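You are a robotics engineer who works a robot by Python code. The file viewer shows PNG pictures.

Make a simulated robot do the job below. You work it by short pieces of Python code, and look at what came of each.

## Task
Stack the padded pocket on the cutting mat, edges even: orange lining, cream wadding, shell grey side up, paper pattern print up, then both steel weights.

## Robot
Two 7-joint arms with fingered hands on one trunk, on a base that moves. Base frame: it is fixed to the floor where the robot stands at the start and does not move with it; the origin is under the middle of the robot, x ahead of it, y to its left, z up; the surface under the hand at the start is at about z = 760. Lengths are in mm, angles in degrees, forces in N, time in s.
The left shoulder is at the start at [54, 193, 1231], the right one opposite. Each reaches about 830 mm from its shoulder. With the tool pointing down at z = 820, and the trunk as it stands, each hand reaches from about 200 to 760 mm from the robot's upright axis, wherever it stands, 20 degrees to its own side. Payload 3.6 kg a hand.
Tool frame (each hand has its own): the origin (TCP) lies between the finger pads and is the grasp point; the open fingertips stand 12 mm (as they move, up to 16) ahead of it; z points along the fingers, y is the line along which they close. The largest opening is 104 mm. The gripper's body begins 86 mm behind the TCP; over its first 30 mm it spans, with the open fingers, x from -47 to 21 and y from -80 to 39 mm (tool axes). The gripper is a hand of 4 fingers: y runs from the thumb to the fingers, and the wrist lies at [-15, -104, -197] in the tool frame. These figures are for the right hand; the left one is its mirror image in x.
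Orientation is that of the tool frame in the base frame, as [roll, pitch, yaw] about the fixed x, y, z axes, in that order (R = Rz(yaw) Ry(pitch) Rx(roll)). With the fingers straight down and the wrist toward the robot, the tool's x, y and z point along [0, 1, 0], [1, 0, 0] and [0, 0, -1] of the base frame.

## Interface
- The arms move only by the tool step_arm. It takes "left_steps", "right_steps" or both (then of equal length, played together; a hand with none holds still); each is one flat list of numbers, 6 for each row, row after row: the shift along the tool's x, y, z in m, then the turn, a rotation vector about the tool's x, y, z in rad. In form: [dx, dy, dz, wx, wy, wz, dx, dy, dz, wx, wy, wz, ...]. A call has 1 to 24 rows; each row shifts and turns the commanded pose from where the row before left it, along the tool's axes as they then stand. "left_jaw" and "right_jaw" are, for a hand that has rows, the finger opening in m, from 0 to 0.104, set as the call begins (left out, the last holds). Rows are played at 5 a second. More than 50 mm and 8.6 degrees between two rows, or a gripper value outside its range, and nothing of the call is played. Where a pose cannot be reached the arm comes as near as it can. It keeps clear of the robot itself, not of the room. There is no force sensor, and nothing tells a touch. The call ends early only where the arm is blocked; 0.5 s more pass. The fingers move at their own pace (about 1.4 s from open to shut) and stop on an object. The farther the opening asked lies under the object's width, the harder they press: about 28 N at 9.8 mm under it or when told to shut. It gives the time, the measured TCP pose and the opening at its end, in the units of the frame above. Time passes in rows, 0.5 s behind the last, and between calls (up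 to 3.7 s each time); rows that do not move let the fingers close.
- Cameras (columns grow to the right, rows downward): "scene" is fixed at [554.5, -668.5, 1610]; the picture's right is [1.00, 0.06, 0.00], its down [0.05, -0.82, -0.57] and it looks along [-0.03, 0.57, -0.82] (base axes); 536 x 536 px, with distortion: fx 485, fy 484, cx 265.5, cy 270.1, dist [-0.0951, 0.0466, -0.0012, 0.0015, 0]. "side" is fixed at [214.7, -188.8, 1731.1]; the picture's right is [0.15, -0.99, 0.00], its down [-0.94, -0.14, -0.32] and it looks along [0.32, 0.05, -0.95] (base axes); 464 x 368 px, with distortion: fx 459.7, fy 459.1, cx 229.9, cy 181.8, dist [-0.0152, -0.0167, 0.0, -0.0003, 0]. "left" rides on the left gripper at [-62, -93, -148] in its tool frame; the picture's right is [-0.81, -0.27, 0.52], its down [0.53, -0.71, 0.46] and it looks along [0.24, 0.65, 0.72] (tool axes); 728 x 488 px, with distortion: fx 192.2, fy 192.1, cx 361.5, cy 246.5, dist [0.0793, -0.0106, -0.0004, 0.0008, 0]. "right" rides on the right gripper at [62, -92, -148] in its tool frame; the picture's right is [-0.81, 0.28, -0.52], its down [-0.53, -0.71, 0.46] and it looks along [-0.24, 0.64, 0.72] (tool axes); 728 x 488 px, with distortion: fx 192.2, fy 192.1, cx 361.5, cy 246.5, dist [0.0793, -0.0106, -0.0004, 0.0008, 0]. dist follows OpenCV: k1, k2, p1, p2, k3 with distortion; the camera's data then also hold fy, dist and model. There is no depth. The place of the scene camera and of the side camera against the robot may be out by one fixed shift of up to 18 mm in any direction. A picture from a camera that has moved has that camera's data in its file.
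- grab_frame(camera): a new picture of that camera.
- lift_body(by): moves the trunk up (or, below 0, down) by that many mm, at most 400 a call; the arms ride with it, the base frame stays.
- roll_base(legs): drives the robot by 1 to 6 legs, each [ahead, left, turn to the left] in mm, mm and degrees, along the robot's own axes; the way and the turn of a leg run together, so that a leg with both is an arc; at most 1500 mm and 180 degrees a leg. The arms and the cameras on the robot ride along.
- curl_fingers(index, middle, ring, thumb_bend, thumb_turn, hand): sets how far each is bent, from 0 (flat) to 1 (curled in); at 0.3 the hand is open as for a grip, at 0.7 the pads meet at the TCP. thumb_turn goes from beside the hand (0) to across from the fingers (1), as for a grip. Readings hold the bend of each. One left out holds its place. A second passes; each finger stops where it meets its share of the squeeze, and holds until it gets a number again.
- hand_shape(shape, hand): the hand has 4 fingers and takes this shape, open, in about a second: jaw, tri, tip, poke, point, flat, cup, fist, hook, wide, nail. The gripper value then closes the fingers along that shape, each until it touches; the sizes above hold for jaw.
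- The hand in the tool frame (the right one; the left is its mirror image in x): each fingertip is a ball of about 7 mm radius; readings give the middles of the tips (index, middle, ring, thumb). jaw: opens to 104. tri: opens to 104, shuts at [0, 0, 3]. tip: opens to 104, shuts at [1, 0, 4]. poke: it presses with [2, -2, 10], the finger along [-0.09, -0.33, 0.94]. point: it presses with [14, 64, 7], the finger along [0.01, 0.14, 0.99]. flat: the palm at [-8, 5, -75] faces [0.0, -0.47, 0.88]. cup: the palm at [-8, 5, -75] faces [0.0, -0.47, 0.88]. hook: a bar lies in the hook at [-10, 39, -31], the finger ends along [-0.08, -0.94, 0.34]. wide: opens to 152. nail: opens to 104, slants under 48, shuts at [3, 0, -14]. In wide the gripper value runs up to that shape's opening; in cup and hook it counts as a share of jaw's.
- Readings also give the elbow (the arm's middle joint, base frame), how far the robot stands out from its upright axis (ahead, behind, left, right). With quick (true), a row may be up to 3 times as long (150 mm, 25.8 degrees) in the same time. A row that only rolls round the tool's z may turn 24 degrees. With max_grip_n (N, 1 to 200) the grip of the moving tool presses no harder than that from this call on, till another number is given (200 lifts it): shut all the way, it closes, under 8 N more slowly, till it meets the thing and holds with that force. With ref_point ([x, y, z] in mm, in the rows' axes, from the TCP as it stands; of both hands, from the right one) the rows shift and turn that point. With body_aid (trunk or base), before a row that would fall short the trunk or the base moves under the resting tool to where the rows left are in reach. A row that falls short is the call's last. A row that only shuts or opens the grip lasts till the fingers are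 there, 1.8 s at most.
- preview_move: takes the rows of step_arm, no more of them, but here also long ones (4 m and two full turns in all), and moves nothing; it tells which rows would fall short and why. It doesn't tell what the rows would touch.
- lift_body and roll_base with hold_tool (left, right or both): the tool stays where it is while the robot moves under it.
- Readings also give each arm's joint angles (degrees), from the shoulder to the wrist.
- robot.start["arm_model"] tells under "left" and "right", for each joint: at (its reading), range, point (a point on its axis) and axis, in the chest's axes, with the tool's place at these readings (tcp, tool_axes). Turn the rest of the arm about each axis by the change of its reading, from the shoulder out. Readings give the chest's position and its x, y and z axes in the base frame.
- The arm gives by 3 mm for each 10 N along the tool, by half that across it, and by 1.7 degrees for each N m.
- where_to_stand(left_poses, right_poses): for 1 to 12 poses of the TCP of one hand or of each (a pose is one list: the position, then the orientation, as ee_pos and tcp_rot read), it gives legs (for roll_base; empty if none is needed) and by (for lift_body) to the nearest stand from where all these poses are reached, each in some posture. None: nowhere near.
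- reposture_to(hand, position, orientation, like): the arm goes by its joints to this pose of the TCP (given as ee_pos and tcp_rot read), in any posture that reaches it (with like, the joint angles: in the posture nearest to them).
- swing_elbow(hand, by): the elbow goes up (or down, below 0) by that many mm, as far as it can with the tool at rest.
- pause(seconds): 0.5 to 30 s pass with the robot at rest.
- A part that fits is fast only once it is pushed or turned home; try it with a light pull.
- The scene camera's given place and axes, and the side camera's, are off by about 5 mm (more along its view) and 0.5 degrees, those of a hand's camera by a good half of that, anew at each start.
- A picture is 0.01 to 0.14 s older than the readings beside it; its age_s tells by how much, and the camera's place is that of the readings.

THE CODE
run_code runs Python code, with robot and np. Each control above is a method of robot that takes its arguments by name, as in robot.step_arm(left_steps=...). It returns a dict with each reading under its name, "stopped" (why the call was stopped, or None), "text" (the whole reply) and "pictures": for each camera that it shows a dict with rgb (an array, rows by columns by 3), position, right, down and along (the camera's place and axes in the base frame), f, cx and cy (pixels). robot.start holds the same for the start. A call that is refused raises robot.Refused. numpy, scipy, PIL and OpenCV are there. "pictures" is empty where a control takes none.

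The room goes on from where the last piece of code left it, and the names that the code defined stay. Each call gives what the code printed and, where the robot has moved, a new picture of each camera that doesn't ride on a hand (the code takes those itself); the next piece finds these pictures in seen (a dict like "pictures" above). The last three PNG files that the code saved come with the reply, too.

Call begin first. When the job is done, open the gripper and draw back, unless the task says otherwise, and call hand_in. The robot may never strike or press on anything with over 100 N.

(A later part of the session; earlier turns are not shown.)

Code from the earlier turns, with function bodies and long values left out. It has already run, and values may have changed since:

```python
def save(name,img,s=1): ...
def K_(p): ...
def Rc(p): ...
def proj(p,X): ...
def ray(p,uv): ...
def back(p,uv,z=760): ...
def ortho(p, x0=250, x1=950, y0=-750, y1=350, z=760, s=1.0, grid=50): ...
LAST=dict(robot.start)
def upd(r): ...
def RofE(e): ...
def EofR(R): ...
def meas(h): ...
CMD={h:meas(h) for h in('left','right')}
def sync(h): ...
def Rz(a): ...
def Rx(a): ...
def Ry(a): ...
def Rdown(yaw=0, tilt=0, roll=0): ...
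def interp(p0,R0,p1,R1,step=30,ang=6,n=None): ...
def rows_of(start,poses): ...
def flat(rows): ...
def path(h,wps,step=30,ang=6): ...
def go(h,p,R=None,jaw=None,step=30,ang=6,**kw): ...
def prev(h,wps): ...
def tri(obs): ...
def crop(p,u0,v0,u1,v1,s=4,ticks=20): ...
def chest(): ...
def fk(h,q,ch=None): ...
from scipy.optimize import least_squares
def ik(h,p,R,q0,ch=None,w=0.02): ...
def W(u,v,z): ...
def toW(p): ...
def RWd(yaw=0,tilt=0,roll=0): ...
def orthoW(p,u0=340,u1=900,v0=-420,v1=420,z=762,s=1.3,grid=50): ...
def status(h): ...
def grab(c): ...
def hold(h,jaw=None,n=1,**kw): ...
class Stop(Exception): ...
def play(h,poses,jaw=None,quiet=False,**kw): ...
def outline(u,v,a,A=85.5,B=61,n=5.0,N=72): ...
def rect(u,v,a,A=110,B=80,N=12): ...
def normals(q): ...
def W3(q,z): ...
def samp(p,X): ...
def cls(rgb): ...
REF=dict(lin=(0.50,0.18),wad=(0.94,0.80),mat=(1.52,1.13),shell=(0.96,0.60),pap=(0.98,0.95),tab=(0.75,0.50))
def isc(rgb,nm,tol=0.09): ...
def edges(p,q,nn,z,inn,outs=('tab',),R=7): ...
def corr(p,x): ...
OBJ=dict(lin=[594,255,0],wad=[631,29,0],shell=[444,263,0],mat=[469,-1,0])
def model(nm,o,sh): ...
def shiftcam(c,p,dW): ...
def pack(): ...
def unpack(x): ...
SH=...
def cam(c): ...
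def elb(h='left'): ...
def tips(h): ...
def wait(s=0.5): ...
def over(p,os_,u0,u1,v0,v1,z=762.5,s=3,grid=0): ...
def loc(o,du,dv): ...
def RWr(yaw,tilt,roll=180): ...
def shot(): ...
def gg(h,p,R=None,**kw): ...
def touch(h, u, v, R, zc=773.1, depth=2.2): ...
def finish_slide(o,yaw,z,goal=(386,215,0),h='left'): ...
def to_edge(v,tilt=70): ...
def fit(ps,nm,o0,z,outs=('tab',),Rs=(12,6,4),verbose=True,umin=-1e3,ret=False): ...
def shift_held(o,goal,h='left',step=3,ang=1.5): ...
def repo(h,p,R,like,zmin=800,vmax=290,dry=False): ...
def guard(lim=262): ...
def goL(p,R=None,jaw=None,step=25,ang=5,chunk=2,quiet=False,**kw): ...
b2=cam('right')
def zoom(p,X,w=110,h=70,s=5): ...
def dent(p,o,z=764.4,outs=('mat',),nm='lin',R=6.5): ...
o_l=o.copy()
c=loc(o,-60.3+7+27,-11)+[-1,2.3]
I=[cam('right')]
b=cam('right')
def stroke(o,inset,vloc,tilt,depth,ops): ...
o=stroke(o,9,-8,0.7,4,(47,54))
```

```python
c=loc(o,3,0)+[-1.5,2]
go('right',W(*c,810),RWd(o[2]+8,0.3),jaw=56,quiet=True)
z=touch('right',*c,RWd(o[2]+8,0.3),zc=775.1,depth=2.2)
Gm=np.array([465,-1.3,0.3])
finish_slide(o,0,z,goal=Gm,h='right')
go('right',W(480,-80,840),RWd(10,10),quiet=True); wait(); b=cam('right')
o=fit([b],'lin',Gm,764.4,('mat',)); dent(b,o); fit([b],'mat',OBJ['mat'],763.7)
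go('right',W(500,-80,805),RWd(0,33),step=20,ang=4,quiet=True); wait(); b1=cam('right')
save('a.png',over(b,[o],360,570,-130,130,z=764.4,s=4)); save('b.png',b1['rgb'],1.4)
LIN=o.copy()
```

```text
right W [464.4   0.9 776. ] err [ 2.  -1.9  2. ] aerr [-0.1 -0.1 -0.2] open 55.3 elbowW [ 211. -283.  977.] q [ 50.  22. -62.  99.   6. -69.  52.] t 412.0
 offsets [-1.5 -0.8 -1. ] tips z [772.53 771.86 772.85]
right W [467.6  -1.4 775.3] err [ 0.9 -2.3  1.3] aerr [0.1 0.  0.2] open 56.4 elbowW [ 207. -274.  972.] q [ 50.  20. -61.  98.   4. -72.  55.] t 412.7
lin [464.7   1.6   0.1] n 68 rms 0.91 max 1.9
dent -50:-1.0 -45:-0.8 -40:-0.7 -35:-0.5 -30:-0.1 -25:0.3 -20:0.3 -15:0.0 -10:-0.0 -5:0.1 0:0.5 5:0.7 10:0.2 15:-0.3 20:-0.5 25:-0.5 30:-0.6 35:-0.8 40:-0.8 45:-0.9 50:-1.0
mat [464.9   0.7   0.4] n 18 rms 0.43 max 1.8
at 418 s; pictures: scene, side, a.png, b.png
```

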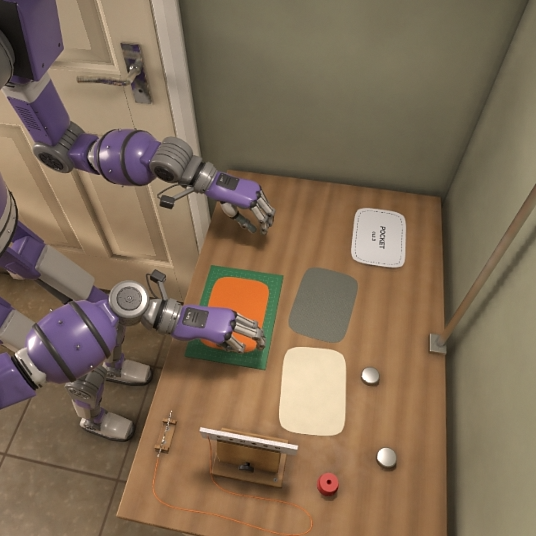

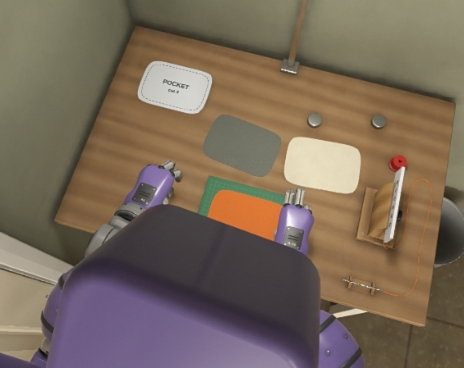

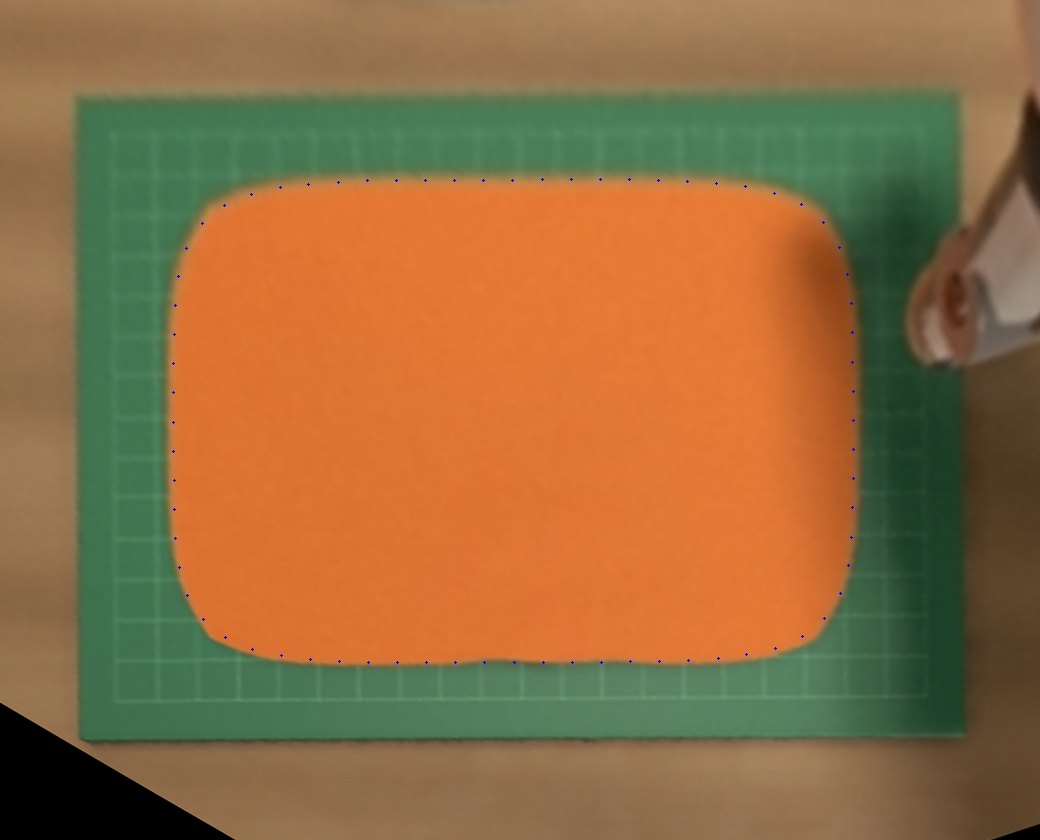

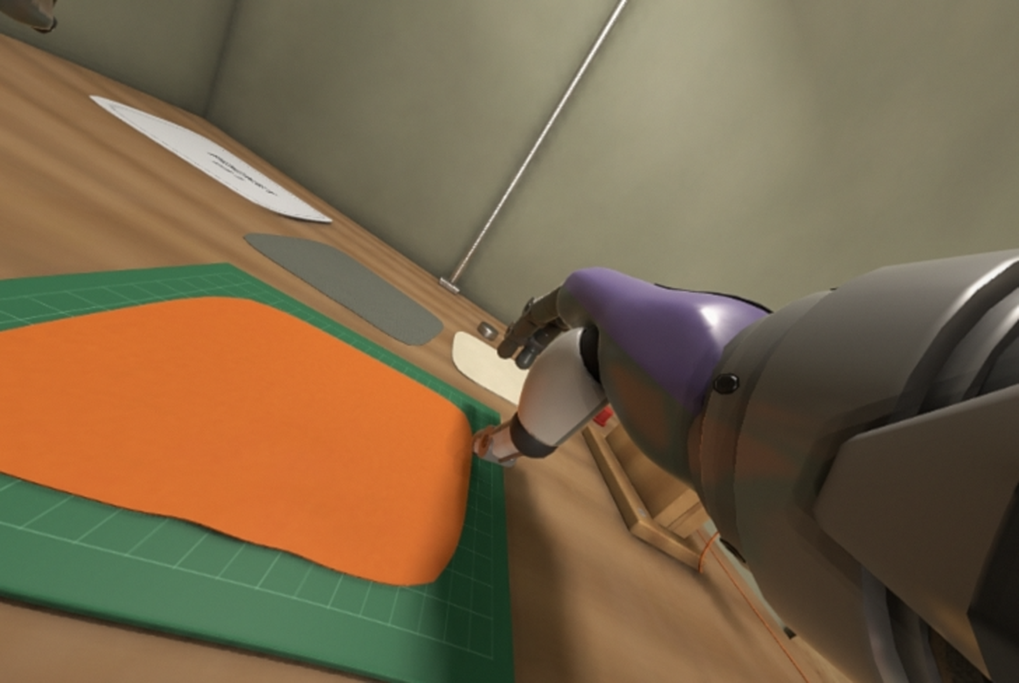

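```python
go('right',W(520,-110,850),RWd(10,10),quiet=True)
go('right',W(620,-130,860),RWd(15,0.5))
goL(W(620,120,860),RWd(0,0.5),jaw=42)
r=upd(robot.lift_body(by=-150,hold_tool='both')); print(r['text'])
status('left'); status('right')
```

```text
right W [ 618.8 -133.4  857.8] err [-1.2 -3.4 -2.2] aerr [ 0.1  0.2 -0.2] open 56.8 elbowW [ 278. -331. 1060.] q [ 71.  30. -55.  79.  39. -58.  26.] t 421.2
left W [618.3 119.4 861.3] err [-1.7 -0.6  1.3] aerr [-0.1  0.3 -0. ] open 41.2 elbowW [250. 239. 995.] q [ 57.  11. -26.  81.   9. -74.  24.] t 424.0
t: 426.9
left_ee_pos: [628.7, -77.7, 863.4]
left_tcp_rot: [179.5, 0.1, 83.0]
left_opening: 41.2
left_shape: tri
left_bend: [0.54, 0.54, 0.95, 0.55, 1.0]
left_fingertips: [[-9.1, 28.0, 3.6], [9.4, 29.9, 3.4], [25.4, -7.1, -55.0], [0.2, -29.2, 3.1]]
left_joint angles: [76.9, 10.9, -21.7, 99.5, 12.5, -100.7, 23.4]
left_elbow: [340.8, 83.3, 877.0]
right_ee_pos: [601.6, -328.8, 859.4]
right_tcp_rot: [179.4, -0.2, 97.7]
right_opening: 56.8
right_shape: tri
right_bend: [0.49, 0.48, 0.95, 0.48, 1.0]
right_fingertips: [[9.1, 35.0, 3.7], [-8.9, 35.1, 4.4], [-25.1, -6.5, -54.9], [-0.1, -36.0, 2.3]]
right_joint angles: [91.1, 35.9, -48.1, 98.0, 45.9, -80.2, 30.4]
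right_elbow: [275.5, -513.3, 957.0]
trunk travel left (down, up): [-310.0, 226.0]
robot x, y, heading: [2.6, -120.0, -7.0]
stands out: [691.0, 282.0, 305.0, 437.0]
chest position: [67.6, -126.3, 1092.2]
chest axes: [[0.8266, -0.1009, -0.5537], [0.1212, 0.9926, 0.0], [0.5496, -0.0671, 0.8327]]
left W [618.9 118.6 863.4] err [-1.1 -1.4  3.4] aerr [-0.1  0.   0. ] open 41.2 elbowW [313. 243. 877.] q [  77.   11.  -22.  100.   12. -101.   23.] t 426.9
right W [ 622.6 -133.9  859.4] err [ 2.6 -3.9 -0.6] aerr [ 0.2 -0.  -0.3] open 56.8 elbowW [ 321. -357.  957.] q [ 91.  36. -48.  98.  46. -80.  30.] t 426.9
at 427 s; pictures: scene, side
```

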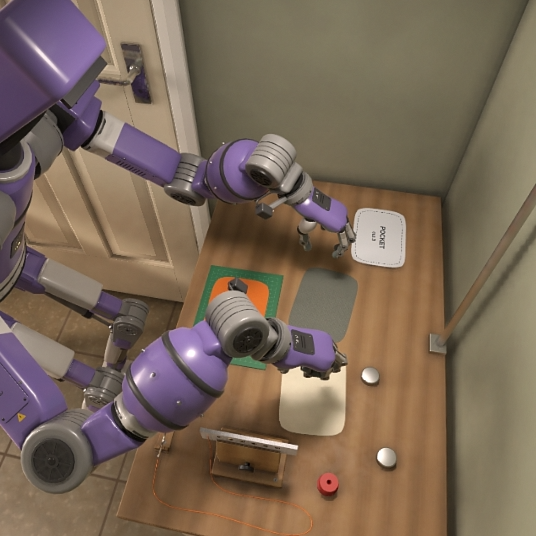

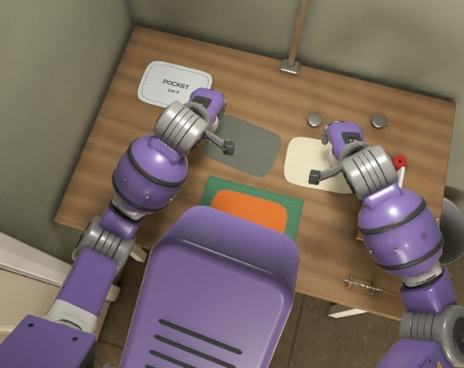

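```python
a=cam('left'); b=cam('right')
sh=fit([a,b],'grey',[641,55,-8],762.4)
c=loc(sh,-18,25); print(c)
prev('left',[(W(*c,775),RWd(sh[2],0.5)),(W(740,75,775),RWd(0,0.5))])
print(ik('left',W(*c,773),RWd(sh[2],0.5),LAST['left_joint angles'])); print(ik('left',W(740,75,773),RWd(0,0.5),LAST['left_joint angles']))
goL(W(*c,820),RWd(sh[2],0.5))
if elb()[2]>850:
    z=touch('left',*c,RWd(sh[2],0.5))
    goL(W(690,75,z),RWd(-3,0.5),step=10,chunk=4)
    sh=fit([cam('left')],'grey',[708,50,-3],762.4)
```

```text
grey [638.   57.4  -7.9] n 121 rms 0.6 max 1.4
[623.59  84.62]
every row is in reach
left fingertips at the last pose, as now bent (base frame): [[768.0, -149.0, 773.0], [772.0, -131.0, 773.0], [737.0, -111.0, 832.0], [713.0, -133.0, 774.0]]
(array([ 69.7,   9.8, -25.9,  92.5,  12.7, -85.1,  19.4]), np.float64(0.0), np.float64(0.0), array([315.,  78., 847.]))
(array([ 90.7,  -0.7, -25.7,  49. ,   8.4, -67.2,  21.3]), np.float64(0.0), np.float64(0.0), array([379.,  13., 934.]))
left W [622.4  82.1 819.8] err [-1.2 -2.6 -0.2] aerr [ 0.2  0.1 -0. ] open 41.2 elbowW [309. 243. 865.] q [ 75.  12. -28.  96.  16. -92.  22.] t 428.2
left W [622.6  82.1 772.3] err [-1.  -2.5  3.6] aerr [ 0.2 -0.  -0. ] open 41.8 elbowW [291. 242. 849.] q [ 70.  12. -28.  93.  14. -85.  22.] t 432.5
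 offsets [1.9 1.9 2.9] tips z [768.91 769.19 768.95]
left W [687.9  71.3 773.9] err [-2.1 -3.7  5.2] aerr [0.2 0.1 0.2] open 41.2 elbowW [336. 226. 894.] q [ 83.   8. -34.  71.  15. -76.  27.] t 434.9
grey [705.1  48.5  -4.9] n 43 rms 0.41 max 0.8
at 435 s; pictures: scene, side
```

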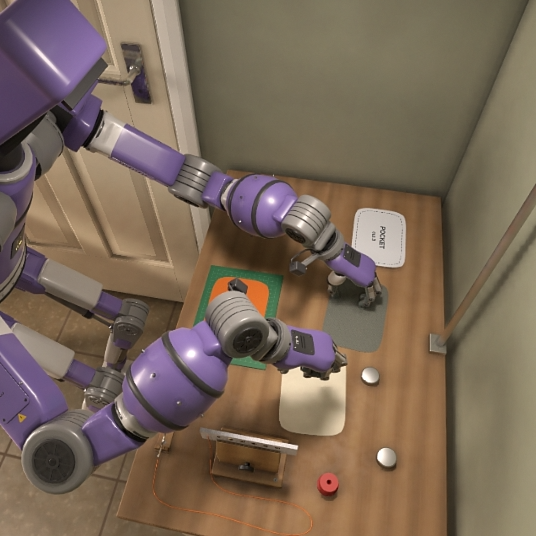

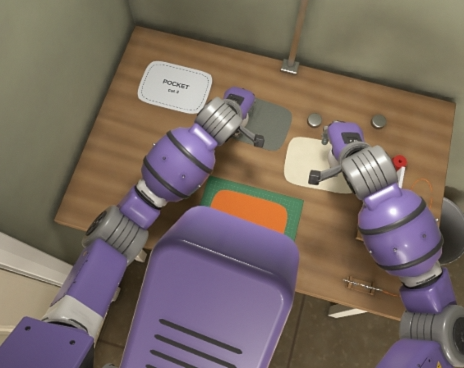

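```python
finish_slide(sh,0,z+0.5,goal=(762,55,0))
sh=fit([cam('left'),cam('right')],'grey',[762,55,0],762.4); SHELL=sh.copy()
goL(W(660,180,870),RWd(0,0.5))
r=upd(robot.lift_body(by=150,hold_tool='both')); print(r['stopped']); status('left'); status('right'); sync('left'); sync('right')
goL(W(590,260,880),RWd(15,0.5))
go('right',W(620,-120,830),RWd(15,0.5)); wait()
wd=fit([cam('right'),cam('left'),cam('scene')],'wad',OBJ['wad'],763.5)
save('a.png',orthoW(cam('scene')))
```

```text
left W [743.8  80.7 773.4] err [-0.9  0.6  4.2] aerr [ 0.1  0.5 -0.1] open 42.0 elbowW [367. 188. 944.] q [ 93.   2. -33.  47.  14. -66.  26.] t 437.0
grey [759.9  49.4  -7.5] n 77 rms 0.64 max 1.5
left W [657.6 179.3 870.2] err [-2.4 -0.7  0.2] aerr [ 0.1 -0.1  0.3] open 42.6 elbowW [329. 277. 904.] q [ 82.  18. -20.  90.  20. -94.  19.] t 442.2
None
left W [656.3 178.7 867.6] err [-3.7 -1.3 -2.4] aerr [0.1 0.1 0.3] open 42.6 elbowW [ 273.  262. 1020.] q [ 63.  15. -24.  70.  16. -68.  18.] t 445.1
right W [ 620.2 -133.4  857.6] err [ 0.2 -3.4 -2.4] aerr [ 0.2  0.1 -0.3] open 56.8 elbowW [ 278. -329. 1064.] q [ 71.  31. -57.  79.  39. -57.  27.] t 445.1
left W [592.7 260.4 881.4] err [2.7 0.4 1.4] aerr [ 0.1 -0.2  0.1] open 42.6 elbowW [215. 266. 974.] q [ 48.  13.  -4.  91.   3. -81.  18.] t 449.0
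right W [ 620.3 -121.1  830.8] err [ 0.3 -1.1  0.8] aerr [-0.2 -0.1  0.2] open 56.8 elbowW [ 275. -314. 1053.] q [ 70.  28. -58.  74.  37. -54.  27.] t 449.8
wad [ 641.6 -132.3    4.3] n 90 rms 0.61 max 1.8
at 450 s; pictures: scene, side, a.png
```

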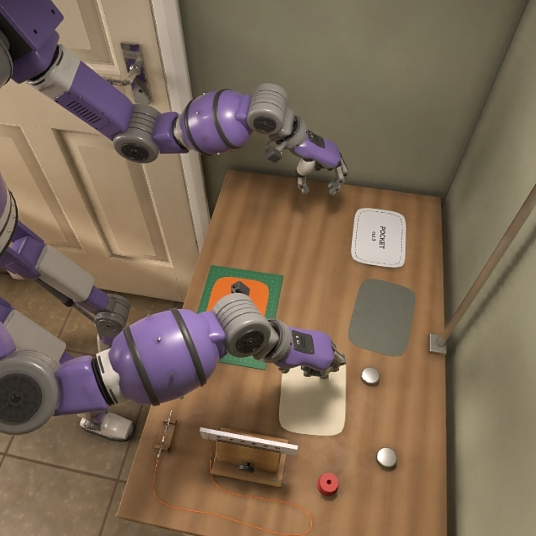

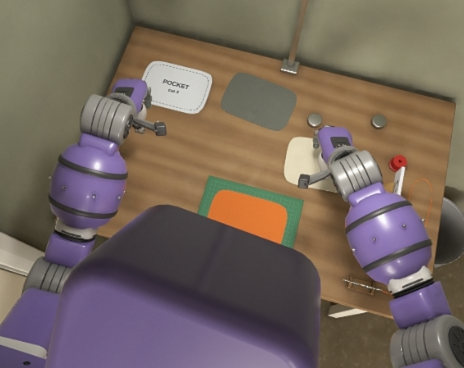

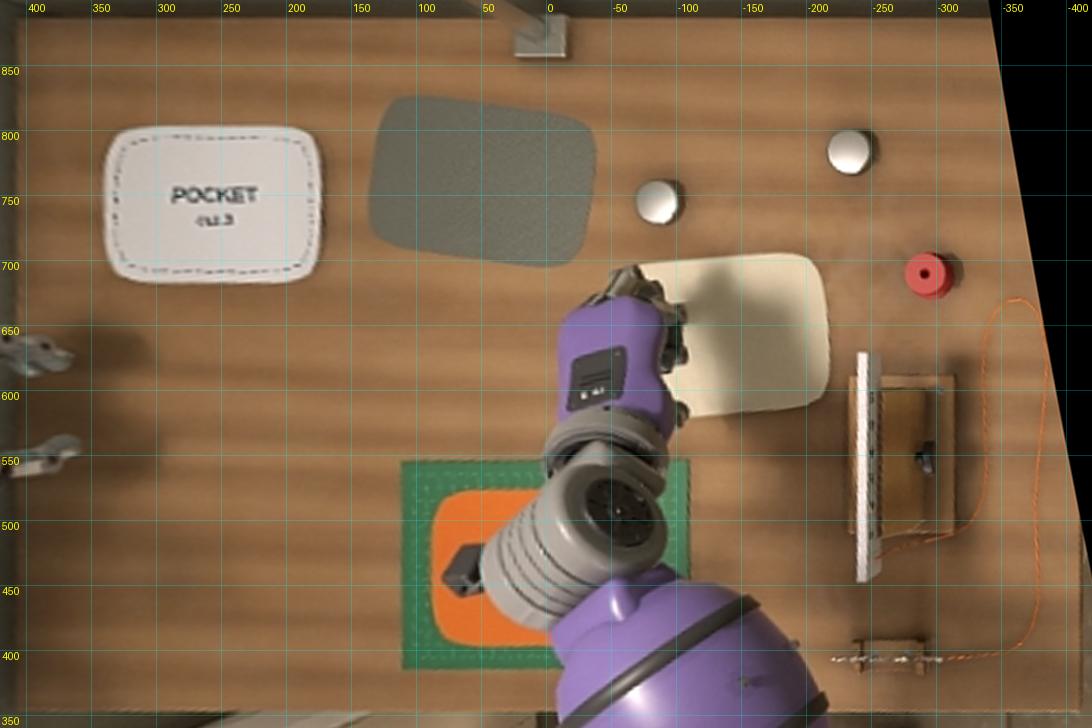

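```python
c=loc(wd,0,-15)
z=touch('right',*c,RWd(wd[2]+15,0.5),zc=773.6,depth=2.3)
def slide_to(o,z,goal,h):
    p=toW(CMD[h][0]); da=goal[2]-o[2]
    q=np.array(goal[:2])+Rz(da)[:2,:2]@(p[:2]-o[:2])
    gg(h,W(*q,z),Rz(da)@CMD[h][1],step=10,chunk=4)
slide_to(wd,z,(620,-100,0),'right'); wd=fit([cam('right'),cam('left')],'wad',[620,-100,0],763.5)
slide_to(wd,z,(620,-20,0),'right'); wd=fit([cam('right'),cam('left')],'wad',[620,-20,0],763.5)
finish_slide(wd,0,z,goal=(620,55,0),h='right')
go('right',W(560,-150,930),RWd(30))
wd=fit([cam('right'),cam('left'),cam('scene')],'wad',[620,55,0],763.5)
```

```text
right W [ 644.  -147.   772.2] err [1.3 0.2 1.9] aerr [-0.   0.1  0.4] open 56.7 elbowW [ 288. -288. 1049.] q [ 71.  23. -58.  54.  48. -40.   7.] t 454.0
 offsets [1.4 0.8 0.9] tips z [768.74 768.05 769.65]
right W [ 620.5 -115.   773. ] err [ 0.5 -0.   2.7] aerr [-0.4 -0.1  0.1] open 55.4 elbowW [ 275. -290. 1033.] q [ 66.  23. -58.  64.  34. -46.  25.] t 455.3
wad [620.6 -99.    0.1] n 53 rms 0.98 max 2.8
right W [619.9 -36.7 772.9] err [ 0.5 -0.7  2.6] aerr [-0.4  0.1  0.3] open 56.1 elbowW [ 288. -237. 1029.] q [ 69.  13. -60.  60.  26. -49.  32.] t 457.4
wad [619.4 -21.9   0.8] n 75 rms 0.73 max 3.3
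right W [622.   39.1 771.8] err [ 2.2 -1.7  1.5] aerr [-0.4  0.1  0.3] open 57.0 elbowW [ 300. -170. 1034.] q [ 71.   1. -61.  49.  20. -49.  36.] t 459.9
right W [ 561.3 -151.4  932.7] err [ 1.3 -1.4  2.7] aerr [-0.2 -0.1  0.2] open 56.9 elbowW [ 248. -389. 1088.] q [ 71.  43. -50.  98.  54. -65.  13.] t 463.7
wad [618.2  55.8   0. ] n 178 rms 0.45 max 1.4
at 464 s; pictures: scene, side
```

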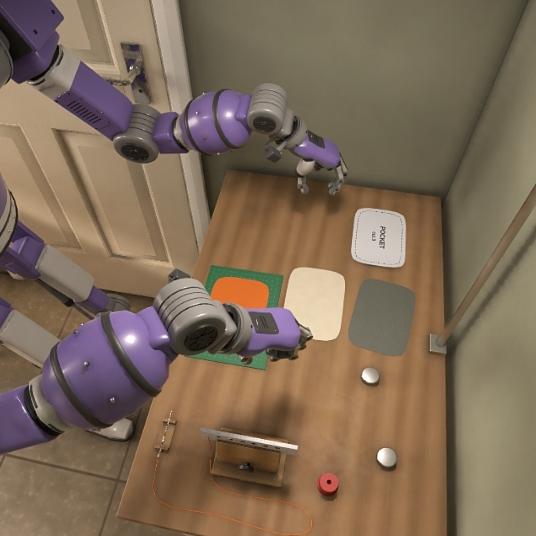

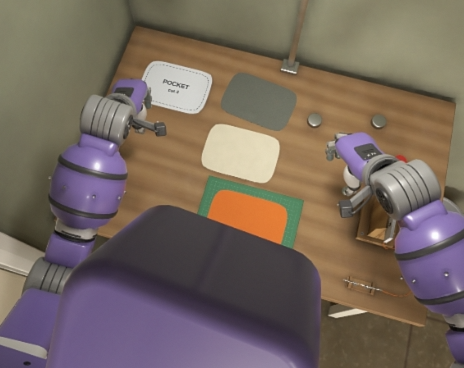

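```python
c=loc(wd,16,5)
r=prev('left',[(W(*c,830),RWd(10,0.5)),(W(*c,772),RWd(10,0.5))])
assert 'every row' in r['text']
goL(W(*c,825),RWd(10,0.5),jaw=44)
z=touch('left',*c,RWd(10,0.5),zc=773.6,depth=2.3)
for g in[(612,130,0),(610,218,0),(520,217,0),(430,215,0)]:
    slide_to(wd,z,g,'left'); wd=fit([cam('left')],'wad',g,763.5)
finish_slide(wd,0,z)
a=cam('left'); wd=fit([a,cam('scene')],'wad',[386,215,0],763.5)
save('a.png',over(a,[wd],300,470,110,320,s=3))
```

```text
every row is in reach
left fingertips at the last pose, as now bent (base frame): [[666.0, -143.0, 770.0], [666.0, -126.0, 770.0], [629.0, -112.0, 829.0], [609.0, -138.0, 771.0]]
left W [635.   61.5 825.4] err [0.8 0.7 0.4] aerr [ 0.1  0.  -0.1] open 43.7 elbowW [ 270.  194. 1009.] q [ 62.   3. -35.  65.  -1. -70.  43.] t 467.8
left W [634.8  60.6 772.8] err [ 0.6 -0.1  3.2] aerr [ 0.1  0.1 -0.1] open 44.0 elbowW [ 268.  180. 1005.] q [ 61.   1. -35.  55.  -4. -60.  45.] t 471.6
 offsets [1.3 2.6 1.2] tips z [769.09 769.63 769.39]
left W [630.5 136.  772.6] err [2.5 1.  3. ] aerr [ 0.1  0.1 -0.1] open 45.7 elbowW [252. 233. 997.] q [ 58.  11. -34.  63.   4. -60.  40.] t 474.2
wad [614.2 129.6   0.4] n 47 rms 0.34 max 1.2
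left W [625.3 221.3 772.9] err [ 1.4 -2.1  3.3] aerr [ 0.1  0.  -0.3] open 43.9 elbowW [229. 247. 980.] q [ 52.  11. -13.  66.   4. -58.  19.] t 479.2
wad [611.2 215.    0.9] n 39 rms 0.31 max 0.6
left W [534.9 225.2 773.1] err [2.1 0.  3.5] aerr [ 0.3  0.  -0.4] open 44.9 elbowW [141. 252. 937.] q [ 33.  11.  -6.  92.   2. -66.  16.] t 483.5
wad [521.1 220.3   3.4] n 50 rms 0.55 max 2.3
left W [442.8 219.3 772.9] err [0.8 0.2 3.3] aerr [0.4 0.1 0. ] open 45.3 elbowW [ 49. 243. 922.] q [ 16.   9.  -1. 111.   2. -68.  10.] t 487.9
wad [428.3 215.1   1.3] n 57 rms 0.53 max 2.4
left W [400.1 219.6 773.5] err [0.4 0.9 3.9] aerr [-0.1  0.1 -0.2] open 45.1 elbowW [ 12. 265. 932.] q [  8.  13.  -2. 118.   4. -67.  13.] t 489.5
wad [382.1 215.6   0.4] n 76 rms 0.52 max 1.6
at 491 s; pictures: scene, side, a.png
```

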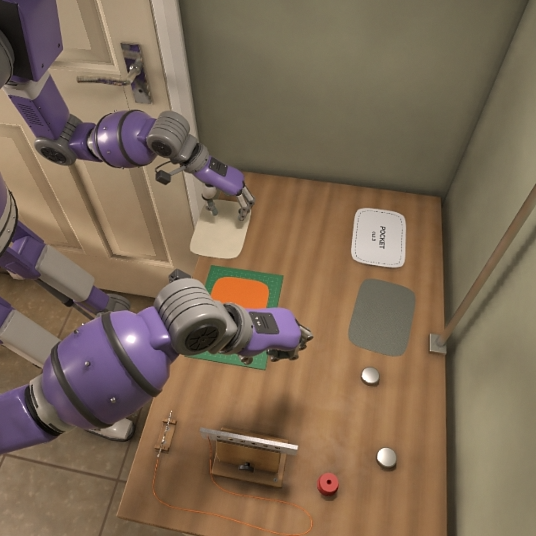

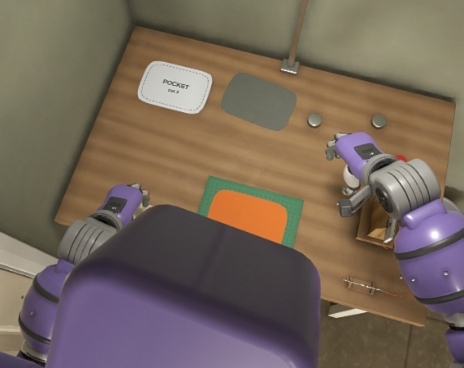

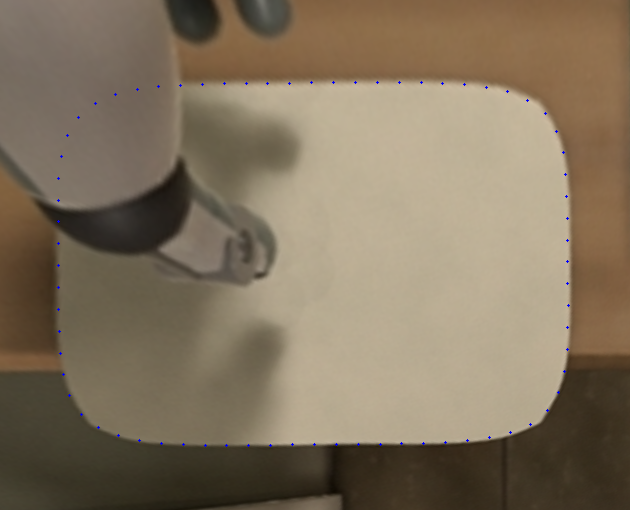

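```python
def to_edge(v,tilt=70,ue=326):
    goL(W(330,v,830),RWd(0,25),jaw=30,quiet=True)
    goL(W(ue-32,v,800),RWd(0,tilt),quiet=True)
    goL(W(ue-32,v,764),quiet=True)
    goL(W(ue-12,v,764),step=10); wait()
to_edge(215,ue=322)
go('right',W(470,-60,880),RWd(60))
a2=cam('left'); print(tips('left')[[0,1,3]])
save('a.png',crop(a2,300,190,500,350,4,0))
```

```text
left W [311.9 214.8 768. ] err [ 1.9 -0.2  4. ] aerr [ 0.1 -0.  -0.1] open 30.4 elbowW [-90. 255. 959.] q [-11.  13.  -9.  79.  18.  63.  -8.] t 501.2
right W [468.6 -61.9 880.4] err [-1.4 -1.9  0.4] aerr [-0.5 -0.2  0.1] open 56.9 elbowW [ 240. -375. 1061.] q [ 66.  40. -59. 106.  61. -60.  -7.] t 503.2
[[322.96 205.33 786.01]
 [322.04 223.13 786.07]
 [305.86 214.64 743.41]]
at 503 s; pictures: scene, side, a.png
```

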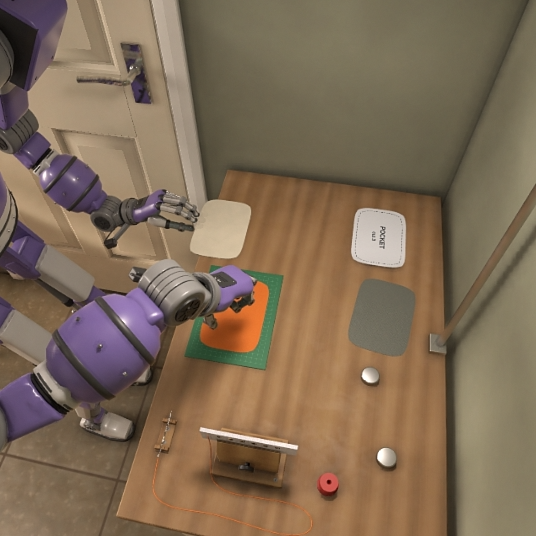

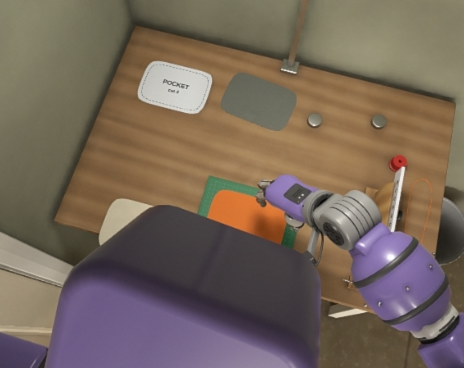

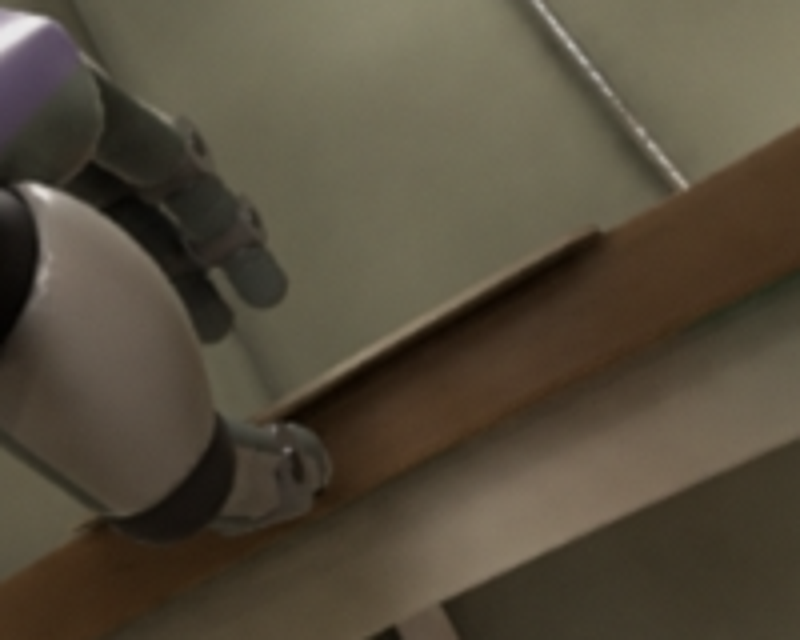

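```python
ims=[];imr=[];sc=[]
go('left',W(332,215,763),step=7); print(tips('left')[[0,1,3]])
hold('left',8,3,max_grip_n=3); shot()
hold('left',0,3); wait(1); status('left'); print(tips('left')[[0,1,3]],LAST['left_fingertips']); shot()
go('left',W(332,215,775),step=5,quiet=True)
go('left',W(350,215,810),RWd(0,62),step=8,quiet=True)
go('left',W(380,215,865),step=10); wait(); shot(); print(LAST['left_fingertips'])
save('a.png',np.hstack([crop(x,290,170,520,400,2,0) for x in ims])); save('b.png',np.hstack([crop(x,100,0,330,240,2,0) for x in imr]))
```

```text
left W [334.3 217.1 765.8] err [2.3 2.1 2.8] aerr [ 0.1 -0.  -0.1] open 30.4 elbowW [-73. 259. 954.] q [ -8.  12. -10.  78.  18.  61.  -7.] t 504.3
[[346.39 208.11 784.91]
 [345.48 225.91 784.97]
 [329.3  217.41 742.31]]
left W [334.2 217.1 766. ] err [2.2 2.1 3. ] aerr [ 0.1 -0.  -0.1] open 0.0 elbowW [-75. 256. 956.] q [ -8.  12. -10.  78.  18.  61.  -7.] t 508.5
[[338.86 208.14 767.91]
 [340.41 224.94 768.88]
 [334.44 216.67 754.86]] [[-8.9, 3.4, 3.7], [7.9, 4.8, 4.8], [25.5, -6.0, -60.9], [-0.4, -10.4, 4.0]]
left W [381.7 215.1 867.3] err [1.7 0.1 2.3] aerr [ 0.3 -0.3 -0. ] open 0.0 elbowW [-110.  256.  973.] q [-16.  12.  -2. 112.  23.  26. -14.] t 512.7
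[[-8.8, 4.0, 5.0], [7.9, 4.8, 4.8], [25.5, -6.0, -60.9], [-0.4, -10.4, 4.0]]
at 513 s; pictures: scene, side, a.png, b.png
```

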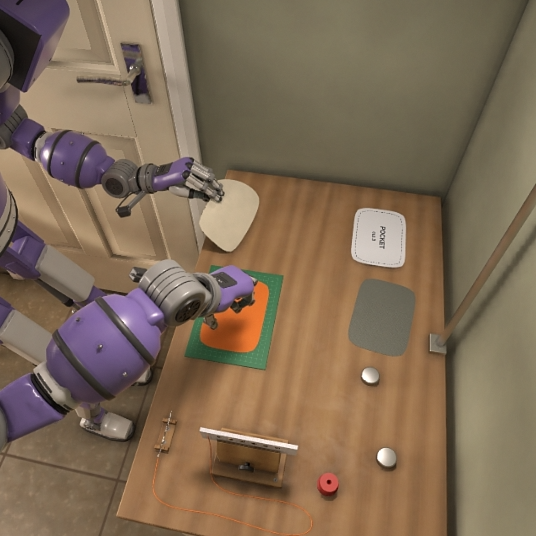

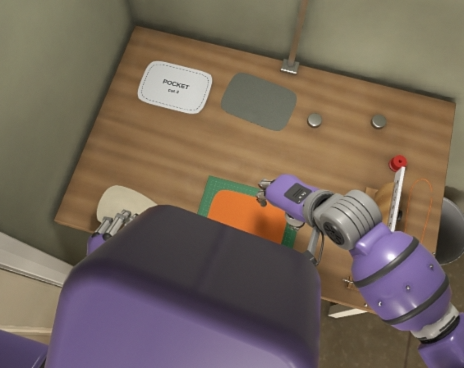

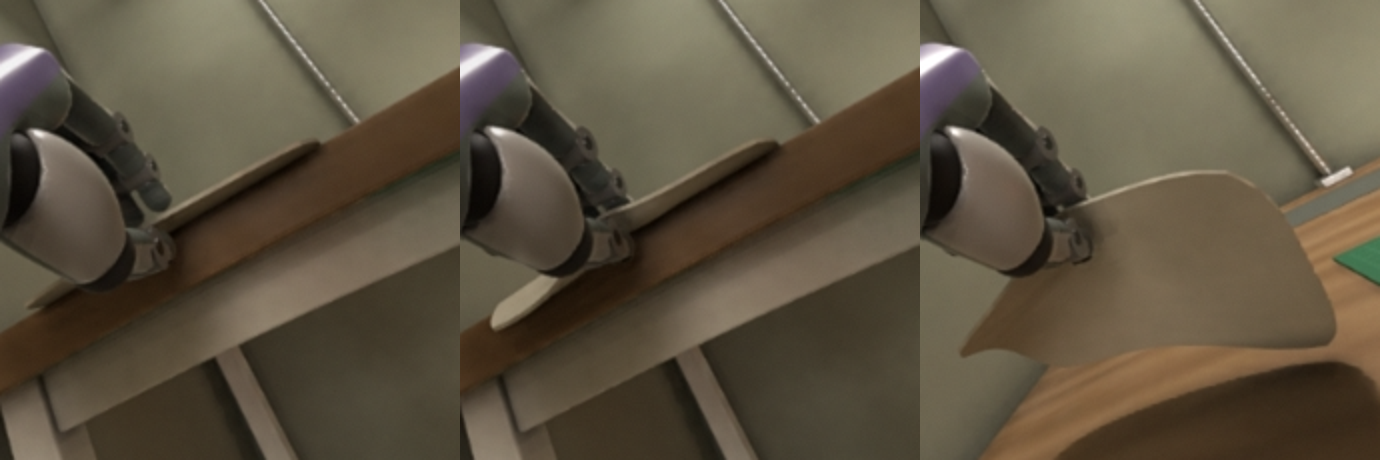

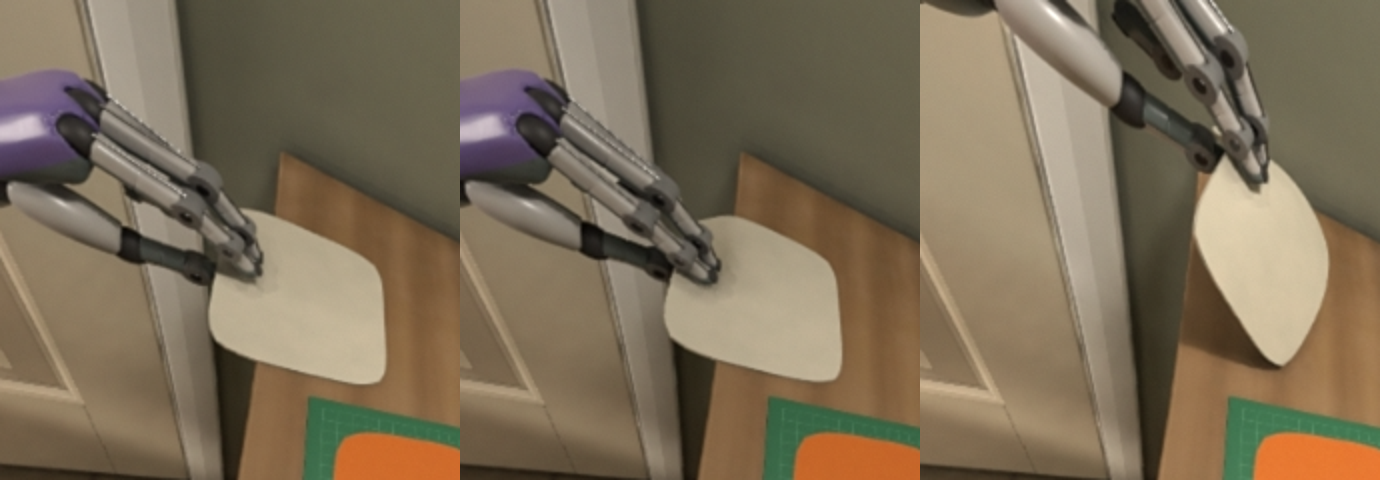

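```python
MAT=np.array([466.0,-1.3,0.35])
def reg(p,verbose=False):
    x=np.zeros(6); q,nn=model('mat',MAT,SH); q2,nn2=rect(*MAT,SH[3],SH[4],24)
    for R_ in(6,4):
        idx,uv=edges(corr(p,x),q2,nn2,763.7,'mat',('tab',),R_)
        if len(idx)<10: print('reg: few edges',len(idx)); return p
        d=ray(p,uv)@Rc(p).T
        def f(x):
            pc=corr(p,x); dd=d@Rc(pc); X=pc['position']+dd*((763.7-pc['position'][2])/dd[:,2])[:,None]
            return np.r_[((toW(X)[:,:2]-q2[idx])*nn2[idx]).sum(1)/0.3,x[:3]/1.5,x[3:]/0.2]
        s=least_squares(f,x,loss='soft_l1'); x=s.x
    if verbose: print('reg',x.round(2),'sides',np.bincount(idx//24,minlength=4),'rms',(np.sqrt(np.mean(f(x)[:-6]**2))*.3).round(2))
    return corr(p,x)
OBS=(W(570,-170,905),RWd(50))
go('right',*OBS); wait()
b=reg(cam('right'),True); LIN=fit([b],'lin',LIN,764.4,('mat',))
s_=reg(cam('scene'),True); sd=reg(cam('side'),True)
REF['lin']=(0.51,0.20)
save('a.png',np.hstack([over(x,[LIN],360,570,-130,130,z=764.4,s=2.5) for x in (b,sd)]))
goL(W(440,110,880),RWd(0,58),step=20)
goL(W(442,0,880),RWd(0,58),step=20); wait()
save('b.png',cam('right')['rgb'],1.4)
```

```text
right W [ 570.7 -169.7  907.3] err [0.7 0.3 2.3] aerr [0.  0.4 0.4] open 56.9 elbowW [ 255. -383. 1097.] q [ 73.  42. -52.  83.  75. -61. -23.] t 515.1
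reg [-0.32  0.83  1.02 -0.08 -0.04 -0.02] sides [24  0 16 24] rms 0.12
lin [464.    1.5  -0.1] n 56 rms 0.48 max 1.3
reg [ 0.02 -0.09 -0.64  0.01  0.02  0.09] sides [14 23 16  0] rms 0.18
reg: few edges 9
left W [439.9 109.4 881.8] err [-0.1 -0.6  1.8] aerr [-0.2 -0.3 -0.1] open 0.0 elbowW [-41. 247. 937.] q [ -1.  12. -23. 113.  74.  26. -73.] t 520.6
left W [442.7   0.9 883.5] err [0.7 0.9 3.5] aerr [-0.2 -0.3 -0.1] open 0.0 elbowW [ 18. 223. 923.] q [ 12.   9. -44. 104.  82.  45. -86.] t 523.9
at 525 s; pictures: scene, side, a.png, b.png
```

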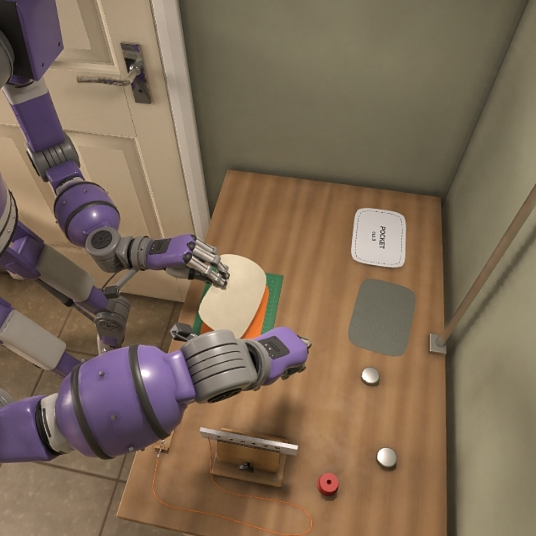

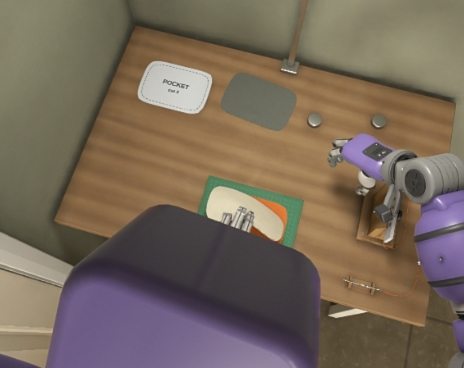

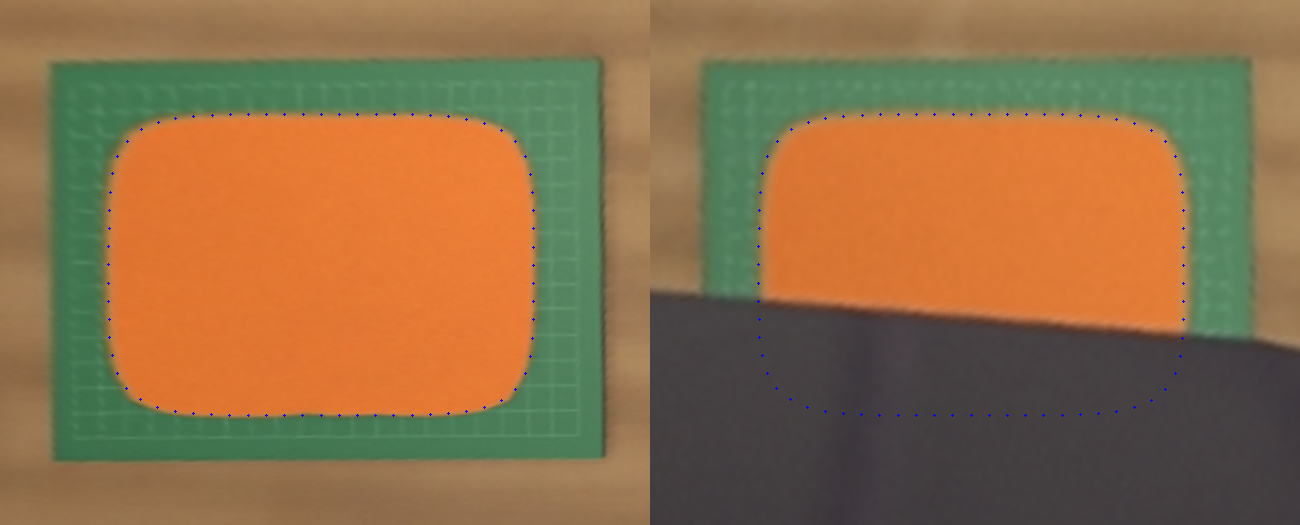

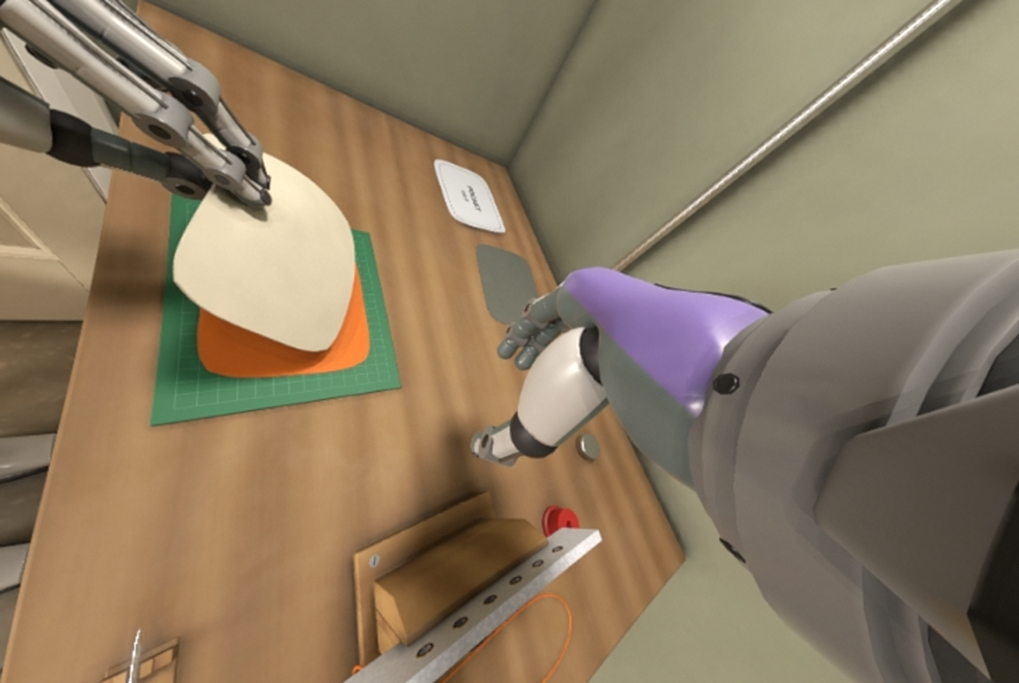

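```python
b=cam('right'); s_=cam('scene'); sd=cam('side')
X,e=tri([(b,(229,250)),(sd,(284,235))]); print(toW(X),e)
ims=[];imr=[];sc=[]
goL(W(447,-2,852),step=7); shot()
goL(W(440,-2,830),step=6); shot()
goL(W(432,-2,812),step=5); shot()
save('a.png',np.hstack([crop(x,80,110,310,330,2,0) for x in imr]))
save('c.png',np.hstack([over(x,[LIN],360,570,-130,130,z=764.4,s=1.8) for x in imr]))
```

```text
[464.77 -81.26 794.8 ] [14.8, 14.8]
left W [447.8  -1.4 854.8] err [0.8 0.6 2.8] aerr [-0.2 -0.4 -0.1] open 0.0 elbowW [ 29. 223. 919.] q [ 14.   9. -46.  97.  78.  47. -79.] t 527.2
left W [441.6  -1.2 832.2] err [1.6 0.8 2.2] aerr [-0.2 -0.3  0. ] open 0.0 elbowW [ 29. 221. 921.] q [ 14.   9. -47.  93.  75.  50. -73.] t 529.0
left W [431.3  -1.6 814.7] err [-0.7  0.4  2.7] aerr [-0.2 -0.2 -0.2] open 0.0 elbowW [ 32. 221. 920.] q [ 14.   9. -49.  89.  73.  53. -69.] t 530.6
at 531 s; pictures: scene, side, a.png, c.png
```

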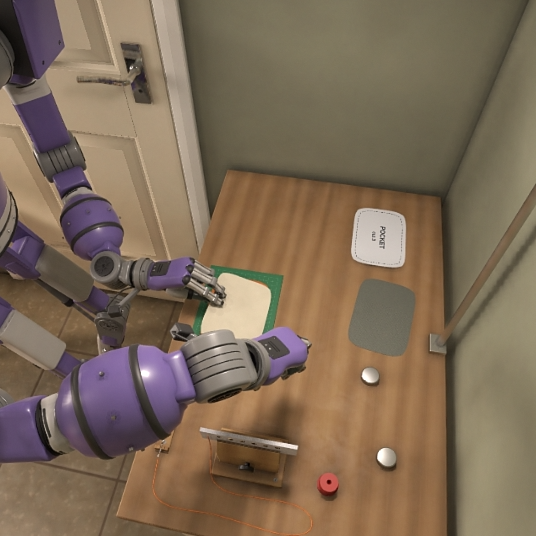

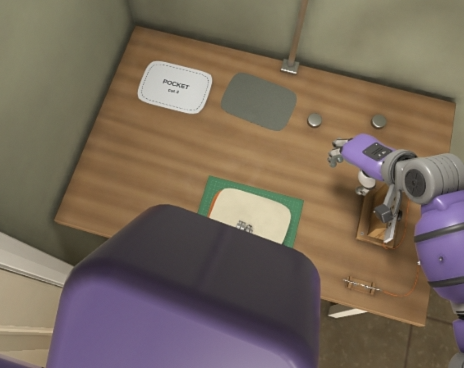

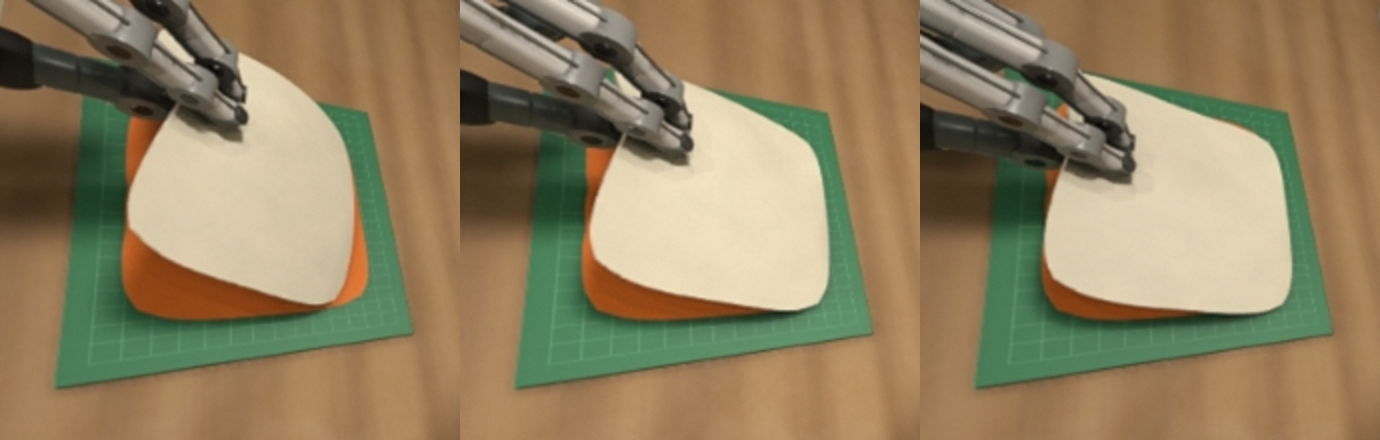

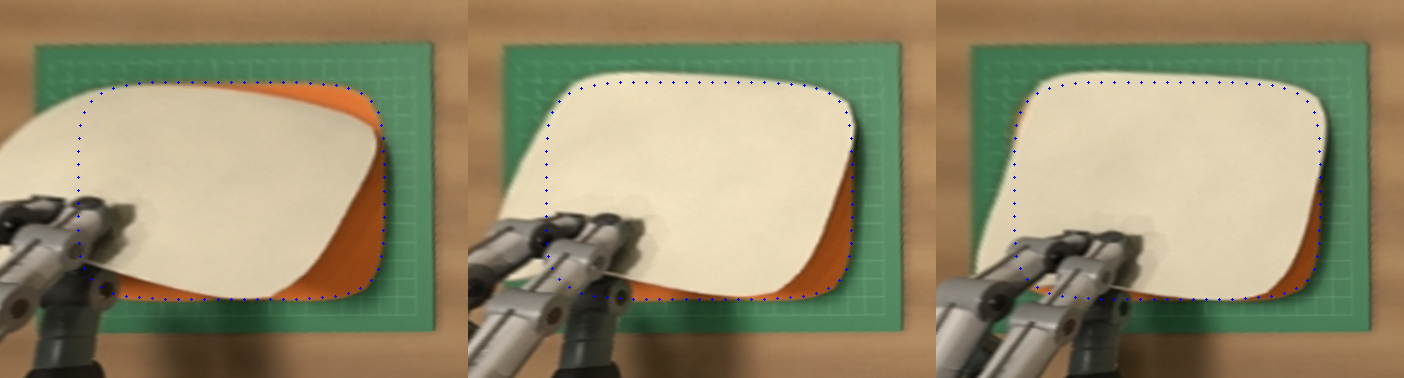

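```python
goL(W(419,2,788),step=4); wait()
b=reg(cam('right'),True); sd=cam('side')
wd=fit([b],'wad',LIN,766.3,('mat','lin'),Rs=(8,5,4),umin=10)
save('c.png',np.hstack([over(x,[LIN],360,570,-130,130,z=766,s=2.6) for x in (b,sd)]))
```

```text
left W [419.1   4.  790.8] err [0.1 2.  2.8] aerr [-0.2 -0.3 -0.2] open 0.0 elbowW [ 31. 224. 923.] q [ 14.  10. -50.  85.  70.  55. -64.] t 533.7
reg [-0.93 -0.39  0.74  0.09 -0.15  0.12] sides [24 10 11 24] rms 0.14
wad [461.6   2.3  -4.1] n 18 rms 0.37 max 1.2
at 534 s; pictures: scene, side, c.png
```

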